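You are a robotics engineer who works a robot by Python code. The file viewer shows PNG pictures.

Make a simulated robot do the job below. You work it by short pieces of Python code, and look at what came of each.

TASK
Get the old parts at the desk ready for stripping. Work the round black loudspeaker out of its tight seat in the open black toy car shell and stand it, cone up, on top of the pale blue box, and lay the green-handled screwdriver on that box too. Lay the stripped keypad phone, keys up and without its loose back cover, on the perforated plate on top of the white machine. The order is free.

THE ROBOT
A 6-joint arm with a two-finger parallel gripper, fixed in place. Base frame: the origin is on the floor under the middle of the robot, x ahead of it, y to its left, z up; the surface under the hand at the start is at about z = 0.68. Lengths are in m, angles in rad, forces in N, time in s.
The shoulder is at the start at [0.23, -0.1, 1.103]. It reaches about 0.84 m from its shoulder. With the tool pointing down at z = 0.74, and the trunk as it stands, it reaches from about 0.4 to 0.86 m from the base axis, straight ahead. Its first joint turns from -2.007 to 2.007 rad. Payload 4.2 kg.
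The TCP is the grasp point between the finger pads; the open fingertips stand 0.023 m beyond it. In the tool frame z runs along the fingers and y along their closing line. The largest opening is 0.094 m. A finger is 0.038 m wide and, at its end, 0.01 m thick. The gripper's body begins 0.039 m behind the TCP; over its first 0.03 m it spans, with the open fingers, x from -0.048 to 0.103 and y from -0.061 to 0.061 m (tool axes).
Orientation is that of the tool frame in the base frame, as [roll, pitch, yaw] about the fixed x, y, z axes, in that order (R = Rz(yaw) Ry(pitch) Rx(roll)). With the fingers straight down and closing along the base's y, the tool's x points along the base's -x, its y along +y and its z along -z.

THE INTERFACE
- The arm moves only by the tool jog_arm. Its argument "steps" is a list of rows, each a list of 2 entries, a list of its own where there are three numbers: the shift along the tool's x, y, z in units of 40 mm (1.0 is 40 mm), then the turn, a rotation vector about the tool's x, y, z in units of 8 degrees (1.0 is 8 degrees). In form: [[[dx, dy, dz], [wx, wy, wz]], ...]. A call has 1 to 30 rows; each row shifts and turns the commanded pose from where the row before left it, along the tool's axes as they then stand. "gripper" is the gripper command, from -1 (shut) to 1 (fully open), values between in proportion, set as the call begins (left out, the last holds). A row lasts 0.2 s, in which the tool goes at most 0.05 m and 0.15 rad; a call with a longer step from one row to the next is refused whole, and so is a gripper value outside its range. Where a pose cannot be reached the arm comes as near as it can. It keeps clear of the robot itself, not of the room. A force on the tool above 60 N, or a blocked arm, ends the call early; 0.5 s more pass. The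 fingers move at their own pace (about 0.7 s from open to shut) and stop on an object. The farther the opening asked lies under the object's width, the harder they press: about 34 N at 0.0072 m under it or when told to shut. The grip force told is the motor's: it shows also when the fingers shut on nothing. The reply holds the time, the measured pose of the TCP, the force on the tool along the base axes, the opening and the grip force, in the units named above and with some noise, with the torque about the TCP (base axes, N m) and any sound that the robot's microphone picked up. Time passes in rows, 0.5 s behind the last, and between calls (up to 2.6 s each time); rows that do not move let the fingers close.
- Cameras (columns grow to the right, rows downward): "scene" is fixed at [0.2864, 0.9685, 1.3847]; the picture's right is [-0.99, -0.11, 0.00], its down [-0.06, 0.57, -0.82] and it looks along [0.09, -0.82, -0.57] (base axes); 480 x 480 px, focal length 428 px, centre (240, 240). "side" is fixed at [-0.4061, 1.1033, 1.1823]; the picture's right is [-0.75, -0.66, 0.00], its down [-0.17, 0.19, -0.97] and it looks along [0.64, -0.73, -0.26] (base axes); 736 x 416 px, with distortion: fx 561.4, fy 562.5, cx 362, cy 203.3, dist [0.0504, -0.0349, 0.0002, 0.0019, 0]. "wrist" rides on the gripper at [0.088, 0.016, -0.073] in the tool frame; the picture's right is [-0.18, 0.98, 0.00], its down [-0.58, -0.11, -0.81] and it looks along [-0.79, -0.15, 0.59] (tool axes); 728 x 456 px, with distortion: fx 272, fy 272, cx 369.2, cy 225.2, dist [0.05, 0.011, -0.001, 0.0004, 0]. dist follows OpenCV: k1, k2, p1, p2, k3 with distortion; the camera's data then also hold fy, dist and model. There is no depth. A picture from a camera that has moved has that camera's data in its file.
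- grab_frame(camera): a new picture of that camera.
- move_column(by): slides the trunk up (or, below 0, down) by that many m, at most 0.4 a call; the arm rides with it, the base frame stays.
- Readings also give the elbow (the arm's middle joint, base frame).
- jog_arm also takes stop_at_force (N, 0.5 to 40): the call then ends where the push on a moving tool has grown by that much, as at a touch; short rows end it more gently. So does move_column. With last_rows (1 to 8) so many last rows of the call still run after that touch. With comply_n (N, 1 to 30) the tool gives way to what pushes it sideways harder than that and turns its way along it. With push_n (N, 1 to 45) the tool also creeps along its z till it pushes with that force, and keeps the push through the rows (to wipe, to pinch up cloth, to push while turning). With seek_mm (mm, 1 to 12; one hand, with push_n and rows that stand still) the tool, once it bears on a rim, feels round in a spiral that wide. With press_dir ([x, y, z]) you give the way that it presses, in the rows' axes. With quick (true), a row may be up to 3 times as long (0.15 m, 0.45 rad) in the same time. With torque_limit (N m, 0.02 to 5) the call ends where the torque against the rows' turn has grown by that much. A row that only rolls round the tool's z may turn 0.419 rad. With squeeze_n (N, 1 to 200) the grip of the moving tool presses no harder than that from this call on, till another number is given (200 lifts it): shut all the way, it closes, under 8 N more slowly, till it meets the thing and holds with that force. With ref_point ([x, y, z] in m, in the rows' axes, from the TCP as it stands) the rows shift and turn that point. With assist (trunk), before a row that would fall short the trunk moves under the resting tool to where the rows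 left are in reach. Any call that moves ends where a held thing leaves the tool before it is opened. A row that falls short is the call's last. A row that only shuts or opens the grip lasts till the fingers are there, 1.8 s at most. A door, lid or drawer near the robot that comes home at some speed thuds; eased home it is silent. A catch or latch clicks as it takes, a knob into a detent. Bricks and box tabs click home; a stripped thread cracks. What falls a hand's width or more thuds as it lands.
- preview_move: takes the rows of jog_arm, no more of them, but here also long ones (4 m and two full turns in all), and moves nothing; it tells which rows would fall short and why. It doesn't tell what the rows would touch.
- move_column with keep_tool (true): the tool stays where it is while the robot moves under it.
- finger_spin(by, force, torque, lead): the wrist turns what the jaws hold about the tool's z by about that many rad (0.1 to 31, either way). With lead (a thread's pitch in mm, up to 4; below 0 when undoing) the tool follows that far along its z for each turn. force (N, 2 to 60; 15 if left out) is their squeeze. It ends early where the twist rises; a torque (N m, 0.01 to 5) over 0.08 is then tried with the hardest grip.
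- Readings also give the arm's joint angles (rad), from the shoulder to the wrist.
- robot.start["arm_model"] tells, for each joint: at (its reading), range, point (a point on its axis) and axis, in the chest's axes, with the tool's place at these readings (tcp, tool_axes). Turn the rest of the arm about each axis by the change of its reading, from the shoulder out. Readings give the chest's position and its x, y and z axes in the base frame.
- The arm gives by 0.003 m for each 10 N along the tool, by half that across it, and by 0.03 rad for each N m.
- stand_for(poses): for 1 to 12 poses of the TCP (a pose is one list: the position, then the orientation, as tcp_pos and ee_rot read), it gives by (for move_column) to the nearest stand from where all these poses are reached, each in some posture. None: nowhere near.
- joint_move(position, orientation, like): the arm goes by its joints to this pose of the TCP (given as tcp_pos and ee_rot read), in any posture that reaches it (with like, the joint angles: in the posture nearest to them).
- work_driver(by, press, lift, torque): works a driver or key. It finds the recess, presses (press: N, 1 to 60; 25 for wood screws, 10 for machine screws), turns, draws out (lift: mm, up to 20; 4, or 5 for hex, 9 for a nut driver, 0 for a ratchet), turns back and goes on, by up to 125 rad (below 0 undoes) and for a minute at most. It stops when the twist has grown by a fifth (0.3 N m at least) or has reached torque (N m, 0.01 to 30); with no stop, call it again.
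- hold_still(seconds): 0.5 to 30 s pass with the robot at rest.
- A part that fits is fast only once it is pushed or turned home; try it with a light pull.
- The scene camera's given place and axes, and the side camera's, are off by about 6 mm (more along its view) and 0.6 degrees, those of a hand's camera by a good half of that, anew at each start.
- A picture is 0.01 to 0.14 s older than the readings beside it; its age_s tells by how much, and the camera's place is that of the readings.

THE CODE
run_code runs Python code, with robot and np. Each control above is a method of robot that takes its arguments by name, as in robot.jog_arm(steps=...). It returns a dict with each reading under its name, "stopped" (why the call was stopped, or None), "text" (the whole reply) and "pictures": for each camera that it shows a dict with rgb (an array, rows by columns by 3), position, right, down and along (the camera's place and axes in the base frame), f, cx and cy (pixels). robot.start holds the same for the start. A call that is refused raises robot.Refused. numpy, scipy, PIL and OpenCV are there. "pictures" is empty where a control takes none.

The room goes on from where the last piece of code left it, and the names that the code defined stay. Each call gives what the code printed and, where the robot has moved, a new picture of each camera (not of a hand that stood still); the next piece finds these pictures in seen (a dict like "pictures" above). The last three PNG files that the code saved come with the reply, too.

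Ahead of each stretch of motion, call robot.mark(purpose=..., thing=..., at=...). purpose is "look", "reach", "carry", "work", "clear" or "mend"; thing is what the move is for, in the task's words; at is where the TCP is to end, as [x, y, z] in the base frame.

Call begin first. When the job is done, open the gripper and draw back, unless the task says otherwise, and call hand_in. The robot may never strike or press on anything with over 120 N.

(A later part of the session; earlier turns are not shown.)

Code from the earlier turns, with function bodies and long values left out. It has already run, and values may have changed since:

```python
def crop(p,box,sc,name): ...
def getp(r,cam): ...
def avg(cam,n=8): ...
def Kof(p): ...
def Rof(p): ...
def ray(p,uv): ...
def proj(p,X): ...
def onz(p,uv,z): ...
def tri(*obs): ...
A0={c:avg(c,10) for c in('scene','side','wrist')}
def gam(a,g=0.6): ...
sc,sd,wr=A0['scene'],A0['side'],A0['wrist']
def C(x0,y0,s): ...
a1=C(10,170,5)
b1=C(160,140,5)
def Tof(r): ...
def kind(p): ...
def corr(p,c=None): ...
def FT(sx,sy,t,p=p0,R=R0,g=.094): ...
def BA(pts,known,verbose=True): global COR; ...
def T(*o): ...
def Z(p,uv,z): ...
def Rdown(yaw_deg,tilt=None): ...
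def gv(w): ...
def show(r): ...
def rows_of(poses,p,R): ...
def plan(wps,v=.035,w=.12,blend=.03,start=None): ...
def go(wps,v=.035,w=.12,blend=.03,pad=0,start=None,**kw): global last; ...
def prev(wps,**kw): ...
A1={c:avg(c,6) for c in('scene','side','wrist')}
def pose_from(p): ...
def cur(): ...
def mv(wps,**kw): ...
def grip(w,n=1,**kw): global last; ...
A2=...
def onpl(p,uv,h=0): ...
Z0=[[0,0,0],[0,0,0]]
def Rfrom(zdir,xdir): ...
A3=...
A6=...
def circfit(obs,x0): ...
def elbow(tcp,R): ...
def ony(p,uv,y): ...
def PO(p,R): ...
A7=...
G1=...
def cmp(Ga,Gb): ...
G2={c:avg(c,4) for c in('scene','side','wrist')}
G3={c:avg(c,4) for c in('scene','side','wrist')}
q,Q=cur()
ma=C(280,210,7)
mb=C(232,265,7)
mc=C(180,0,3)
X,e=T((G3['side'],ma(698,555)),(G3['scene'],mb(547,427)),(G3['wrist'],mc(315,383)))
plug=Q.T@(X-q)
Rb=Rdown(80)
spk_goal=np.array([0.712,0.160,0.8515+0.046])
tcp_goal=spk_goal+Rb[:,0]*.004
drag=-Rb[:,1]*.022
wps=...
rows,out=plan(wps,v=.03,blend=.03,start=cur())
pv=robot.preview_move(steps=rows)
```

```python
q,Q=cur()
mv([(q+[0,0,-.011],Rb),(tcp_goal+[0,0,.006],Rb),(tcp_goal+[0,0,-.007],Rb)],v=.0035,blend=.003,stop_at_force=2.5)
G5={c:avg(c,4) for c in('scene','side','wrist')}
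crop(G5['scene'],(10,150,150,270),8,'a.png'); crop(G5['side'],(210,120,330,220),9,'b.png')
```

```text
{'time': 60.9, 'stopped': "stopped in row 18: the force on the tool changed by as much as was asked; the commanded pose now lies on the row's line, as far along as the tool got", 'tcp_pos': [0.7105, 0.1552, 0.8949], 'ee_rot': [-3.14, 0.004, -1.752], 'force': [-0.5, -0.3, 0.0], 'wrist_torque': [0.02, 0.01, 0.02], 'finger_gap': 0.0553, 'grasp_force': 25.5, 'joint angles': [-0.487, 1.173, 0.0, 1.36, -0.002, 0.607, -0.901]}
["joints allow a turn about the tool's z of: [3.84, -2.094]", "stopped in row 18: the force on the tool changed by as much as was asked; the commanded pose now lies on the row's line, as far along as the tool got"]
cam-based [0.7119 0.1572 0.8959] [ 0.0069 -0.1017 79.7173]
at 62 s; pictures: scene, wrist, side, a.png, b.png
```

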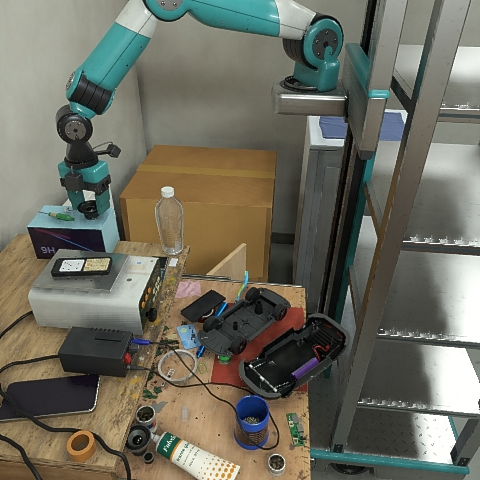

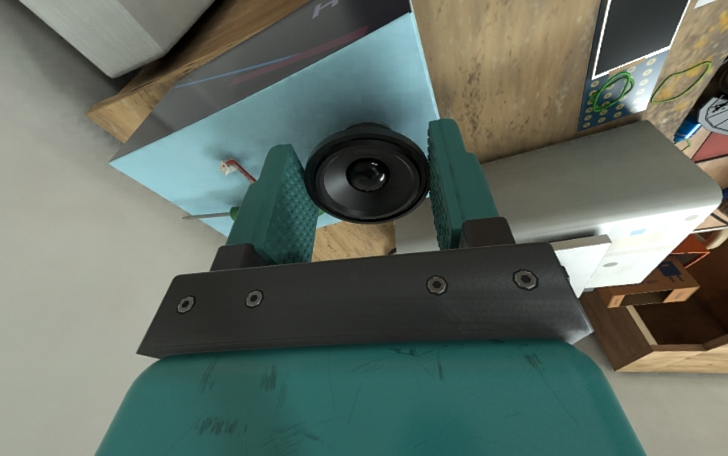

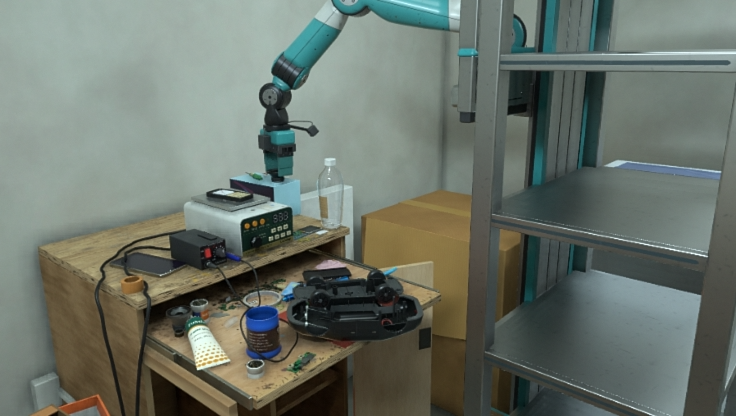

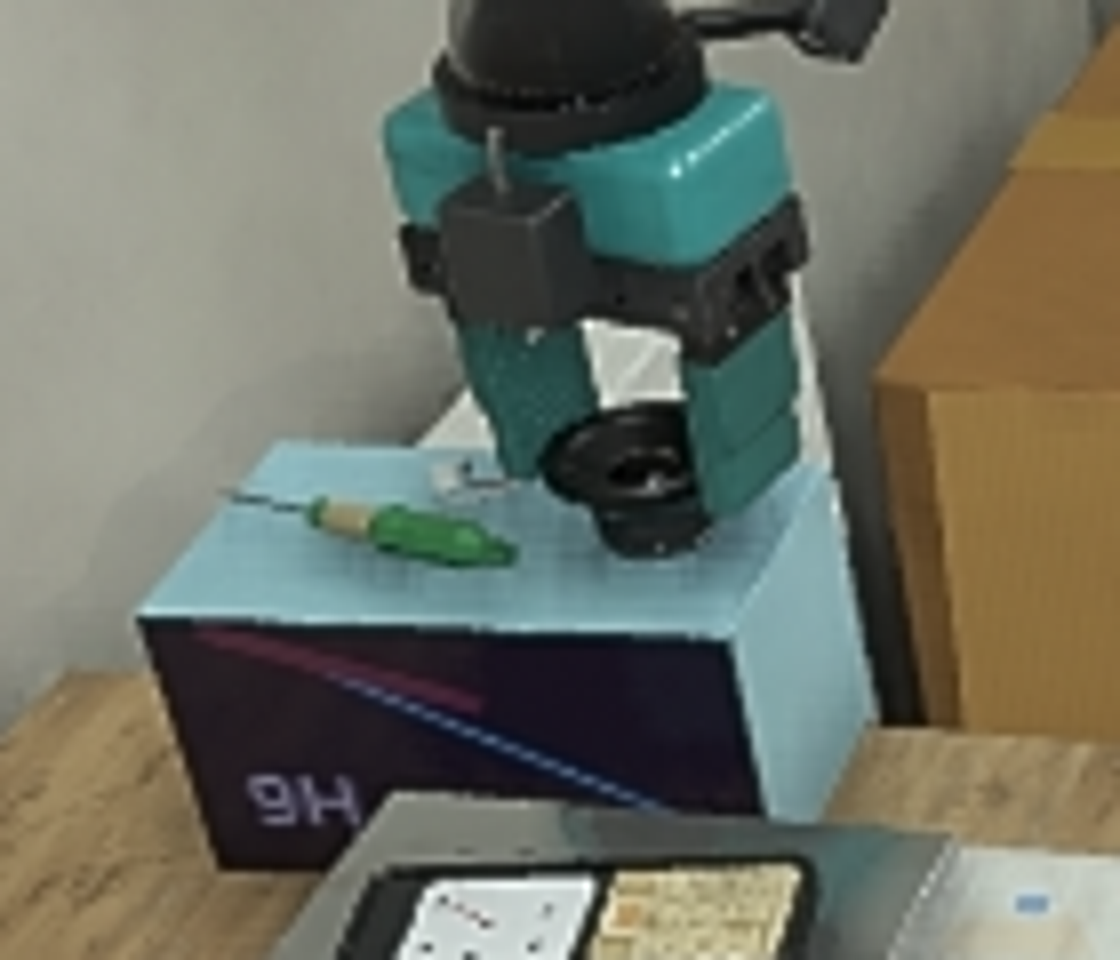

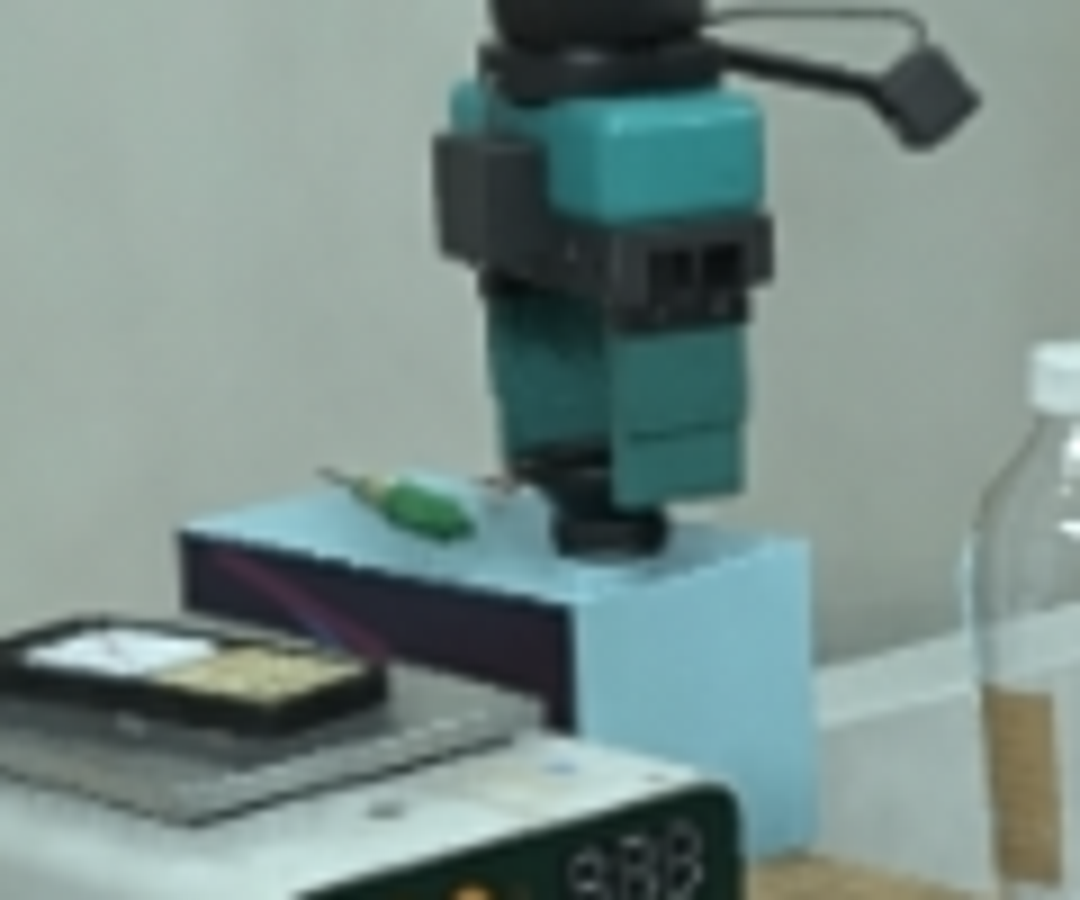

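```python
q,Q=cur()
robot.mark(purpose='clear',thing='round black loudspeaker',at=(q+[-.015,0,.125]).tolist())
last=robot.jog_arm(steps=[Z0],gripper=gv(.070)); show(last)
if last['finger_gap']>.066:
    mv([(q+[0,0,.04],Q),(q+[-.015,0,.125],Q)],v=.022,blend=.015,gripper=1)
E={c:avg(c,6) for c in('scene','side','wrist')}
crop(E['scene'],(10,170,170,300),7,'a.png'); crop(E['side'],(180,140,330,230),8,'b.png')
a=np.hstack([sc['rgb'][170:480,0:360],E['scene']['rgb'][170:480,0:360]]); crop(a,(0,0,720,310),2.2,'c.png')
```

```text
{'time': 62.3, 'stopped': None, 'tcp_pos': [0.7106, 0.1551, 0.8948], 'ee_rot': [-3.14, 0.004, -1.752], 'force': [-1.0, 0.7, -0.2], 'wrist_torque': [0.0, -0.01, 0.0], 'finger_gap': 0.0696, 'grasp_force': 0.1, 'joint angles': [-0.487, 1.173, 0.0, 1.36, -0.002, 0.607, -0.901]}
['mean force: [0.17, -0.31, -0.01]', "joints allow a turn about the tool's z of: [3.84, -2.094]"]
{'time': 64.3, 'stopped': None, 'tcp_pos': [0.6956, 0.1559, 1.022], 'ee_rot': [-3.14, 0.004, -1.752], 'force': [0.4, -0.8, -0.3], 'wrist_torque': [-0.01, -0.02, 0.02], 'finger_gap': 0.0934, 'grasp_force': 0.0, 'joint angles': [-0.501, 0.876, 0.0, 1.51, -0.002, 0.752, -0.887]}
["joints allow a turn about the tool's z of: [3.84, -2.094]"]
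cam-based [0.6973 0.1564 1.022 ] [-0.0993 -0.1724 79.727 ]
at 64 s; pictures: scene, wrist, side, a.png, b.png, c.png
```

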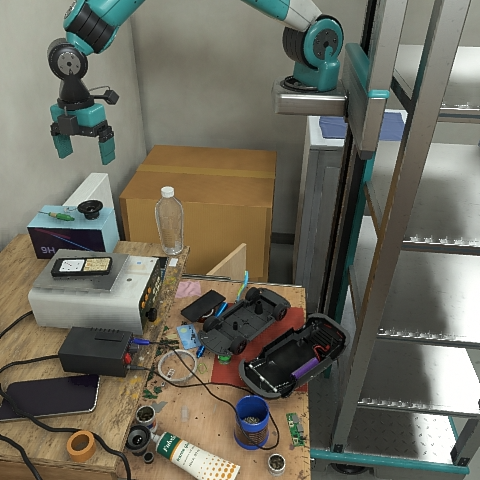

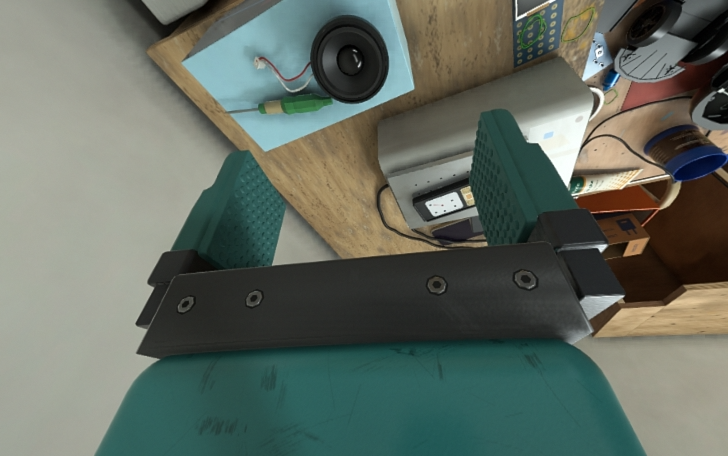

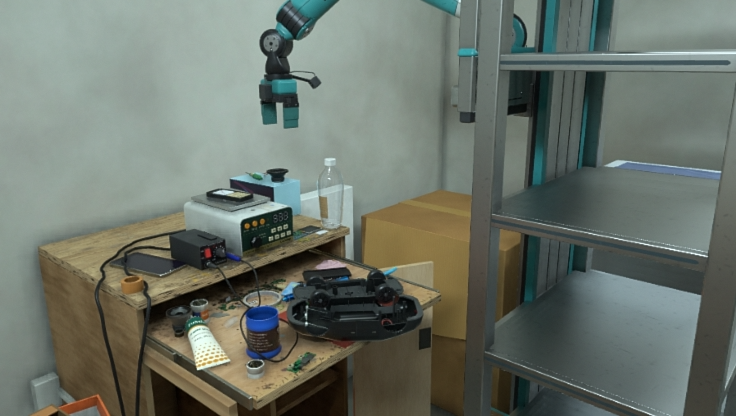

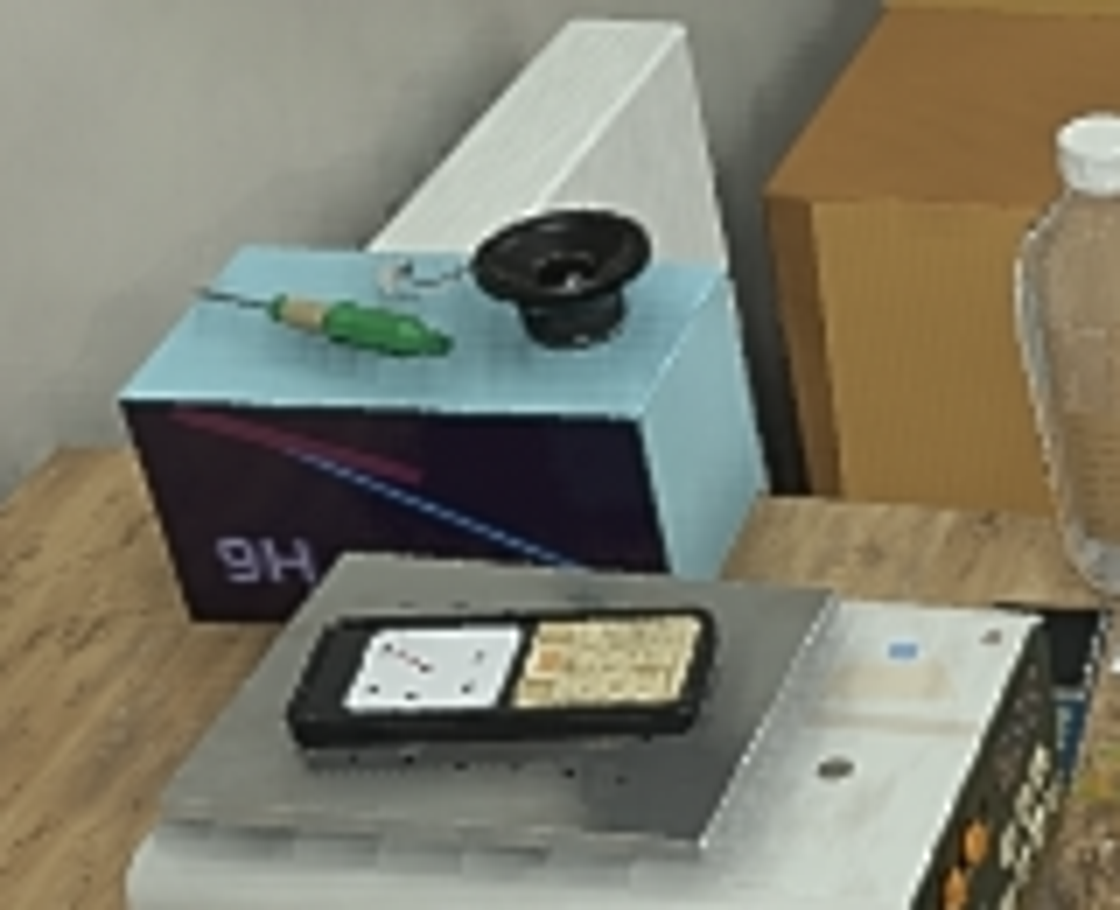

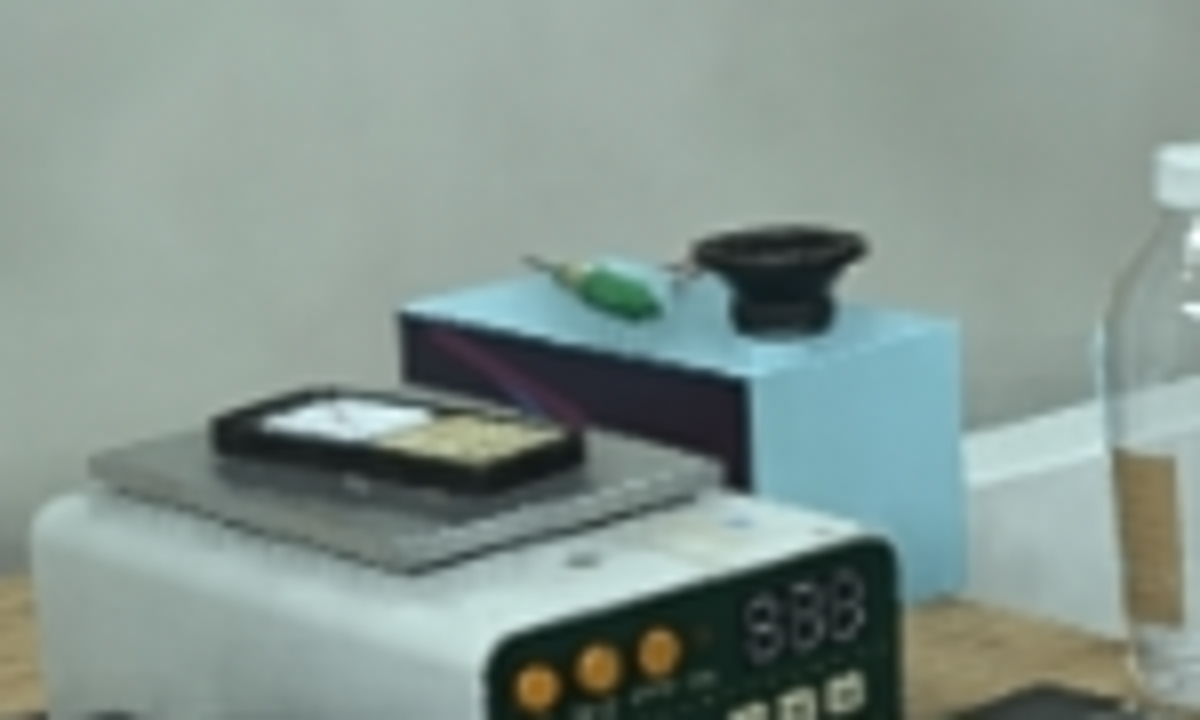

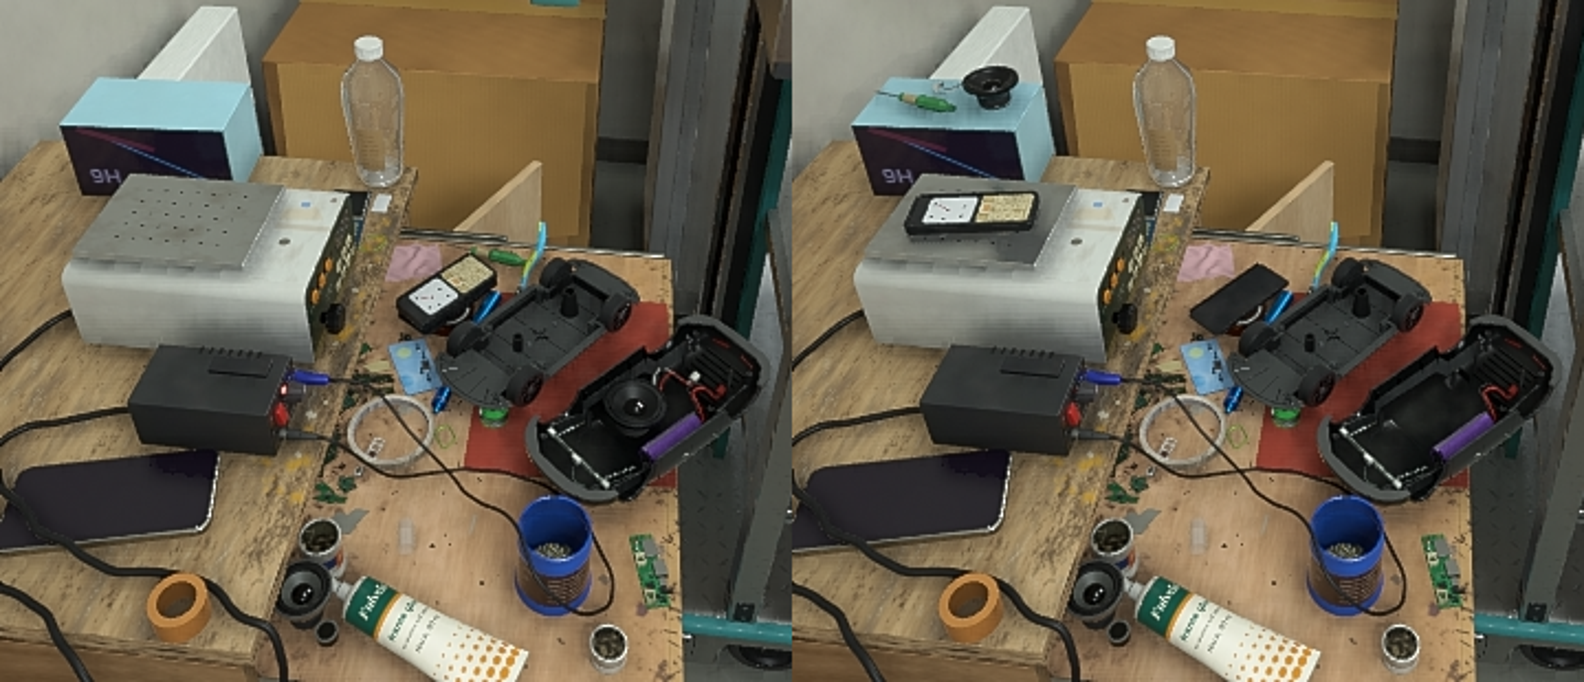

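```python
last=robot.hold_still(seconds=2); show(last)
E2={c:avg(c,6) for c in('scene','side','wrist')}
L=[A0,A1,A2,A3,A6,A7,G3,E2]
a=np.vstack([np.hstack([G['side']['rgb'][232:272,192:242] for G in L[i:i+4]]) for i in(0,4)]); crop(a,(0,0,200,80),7,'a.png')
a=np.hstack([G['wrist']['rgb'][0:160,170:430] for G in(E,E2)]); crop(a,(0,0,520,160),3,'b.png')
```

```text
{'time': 66.3, 'stopped': None, 'tcp_pos': [0.6956, 0.1559, 1.0217], 'ee_rot': [-3.14, 0.004, -1.752], 'force': [0.5, 0.0, 0.2], 'wrist_torque': [0.01, 0.0, -0.01], 'finger_gap': 0.0934, 'grasp_force': 0.1, 'joint angles': [-0.501, 0.878, 0.0, 1.51, -0.002, 0.752, -0.887]}
['mean force: [0.06, 0.04, 0.0]']
at 66 s; pictures: scene, wrist, side, a.png, b.png
```

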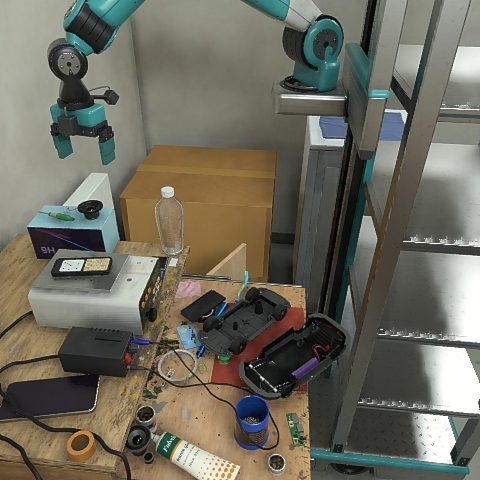

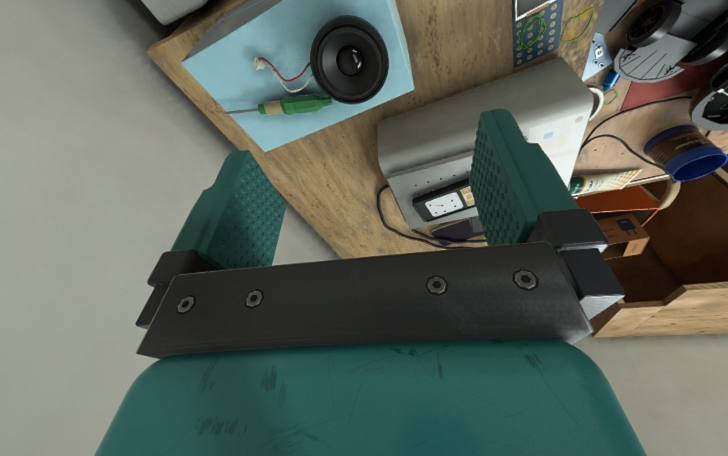

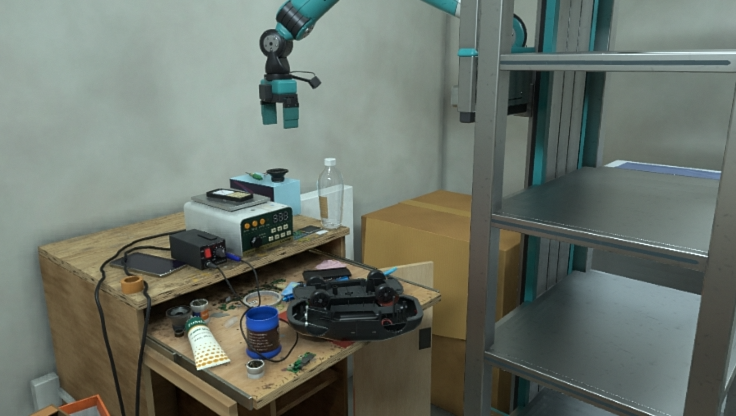

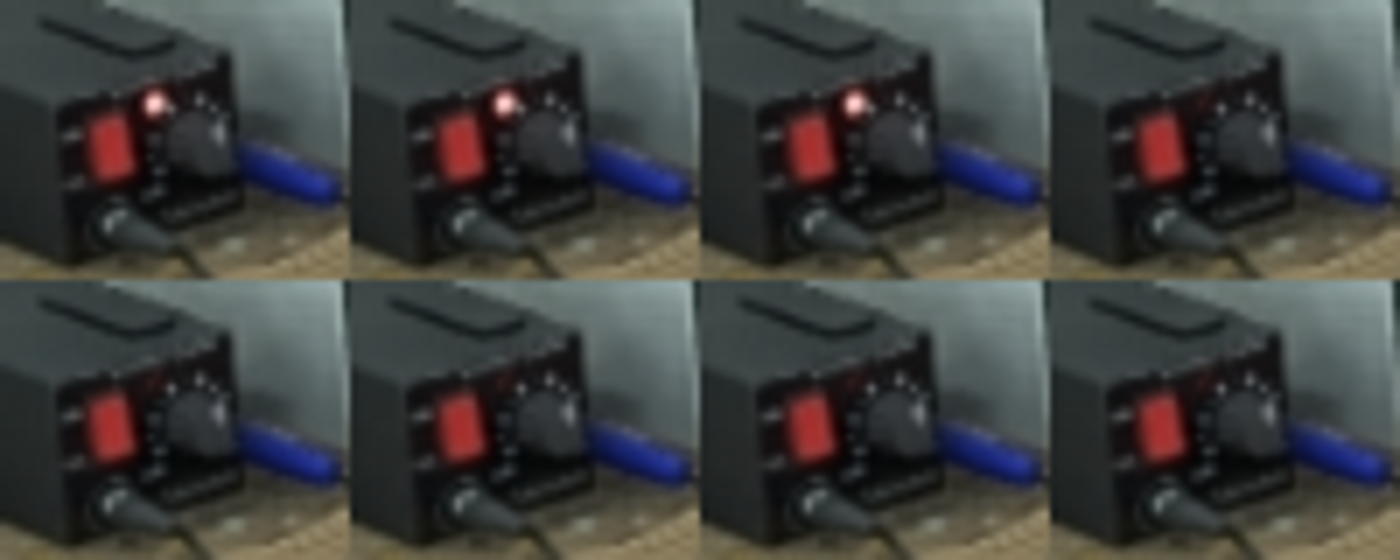

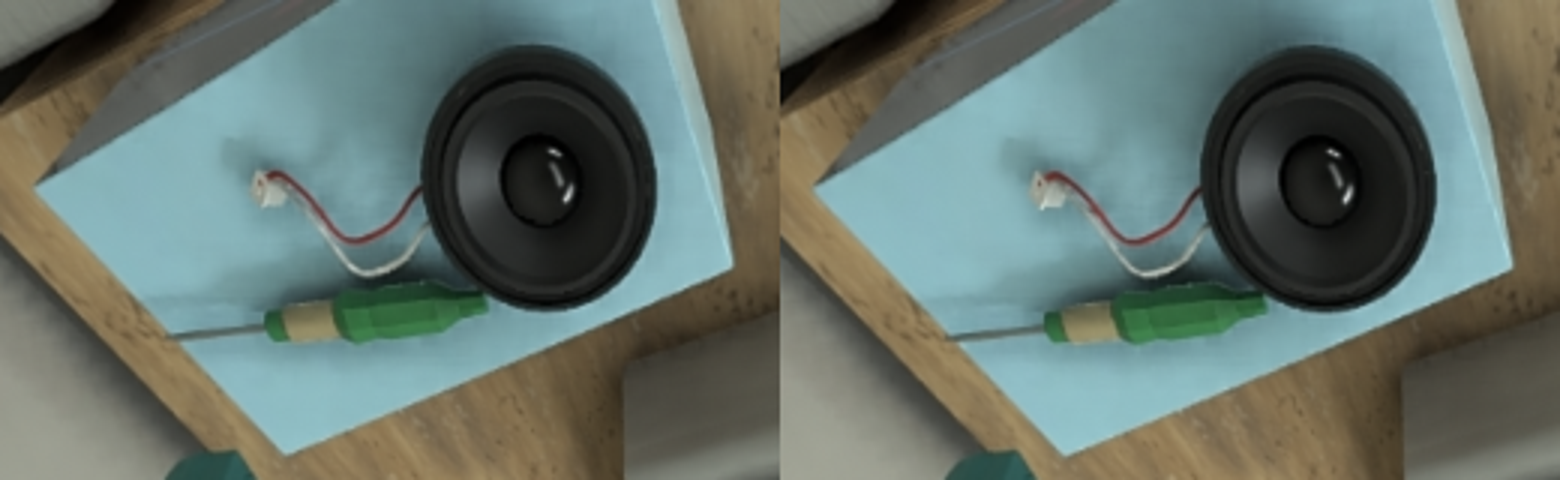

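Request:
hand_in()

```text
Handed in.
```

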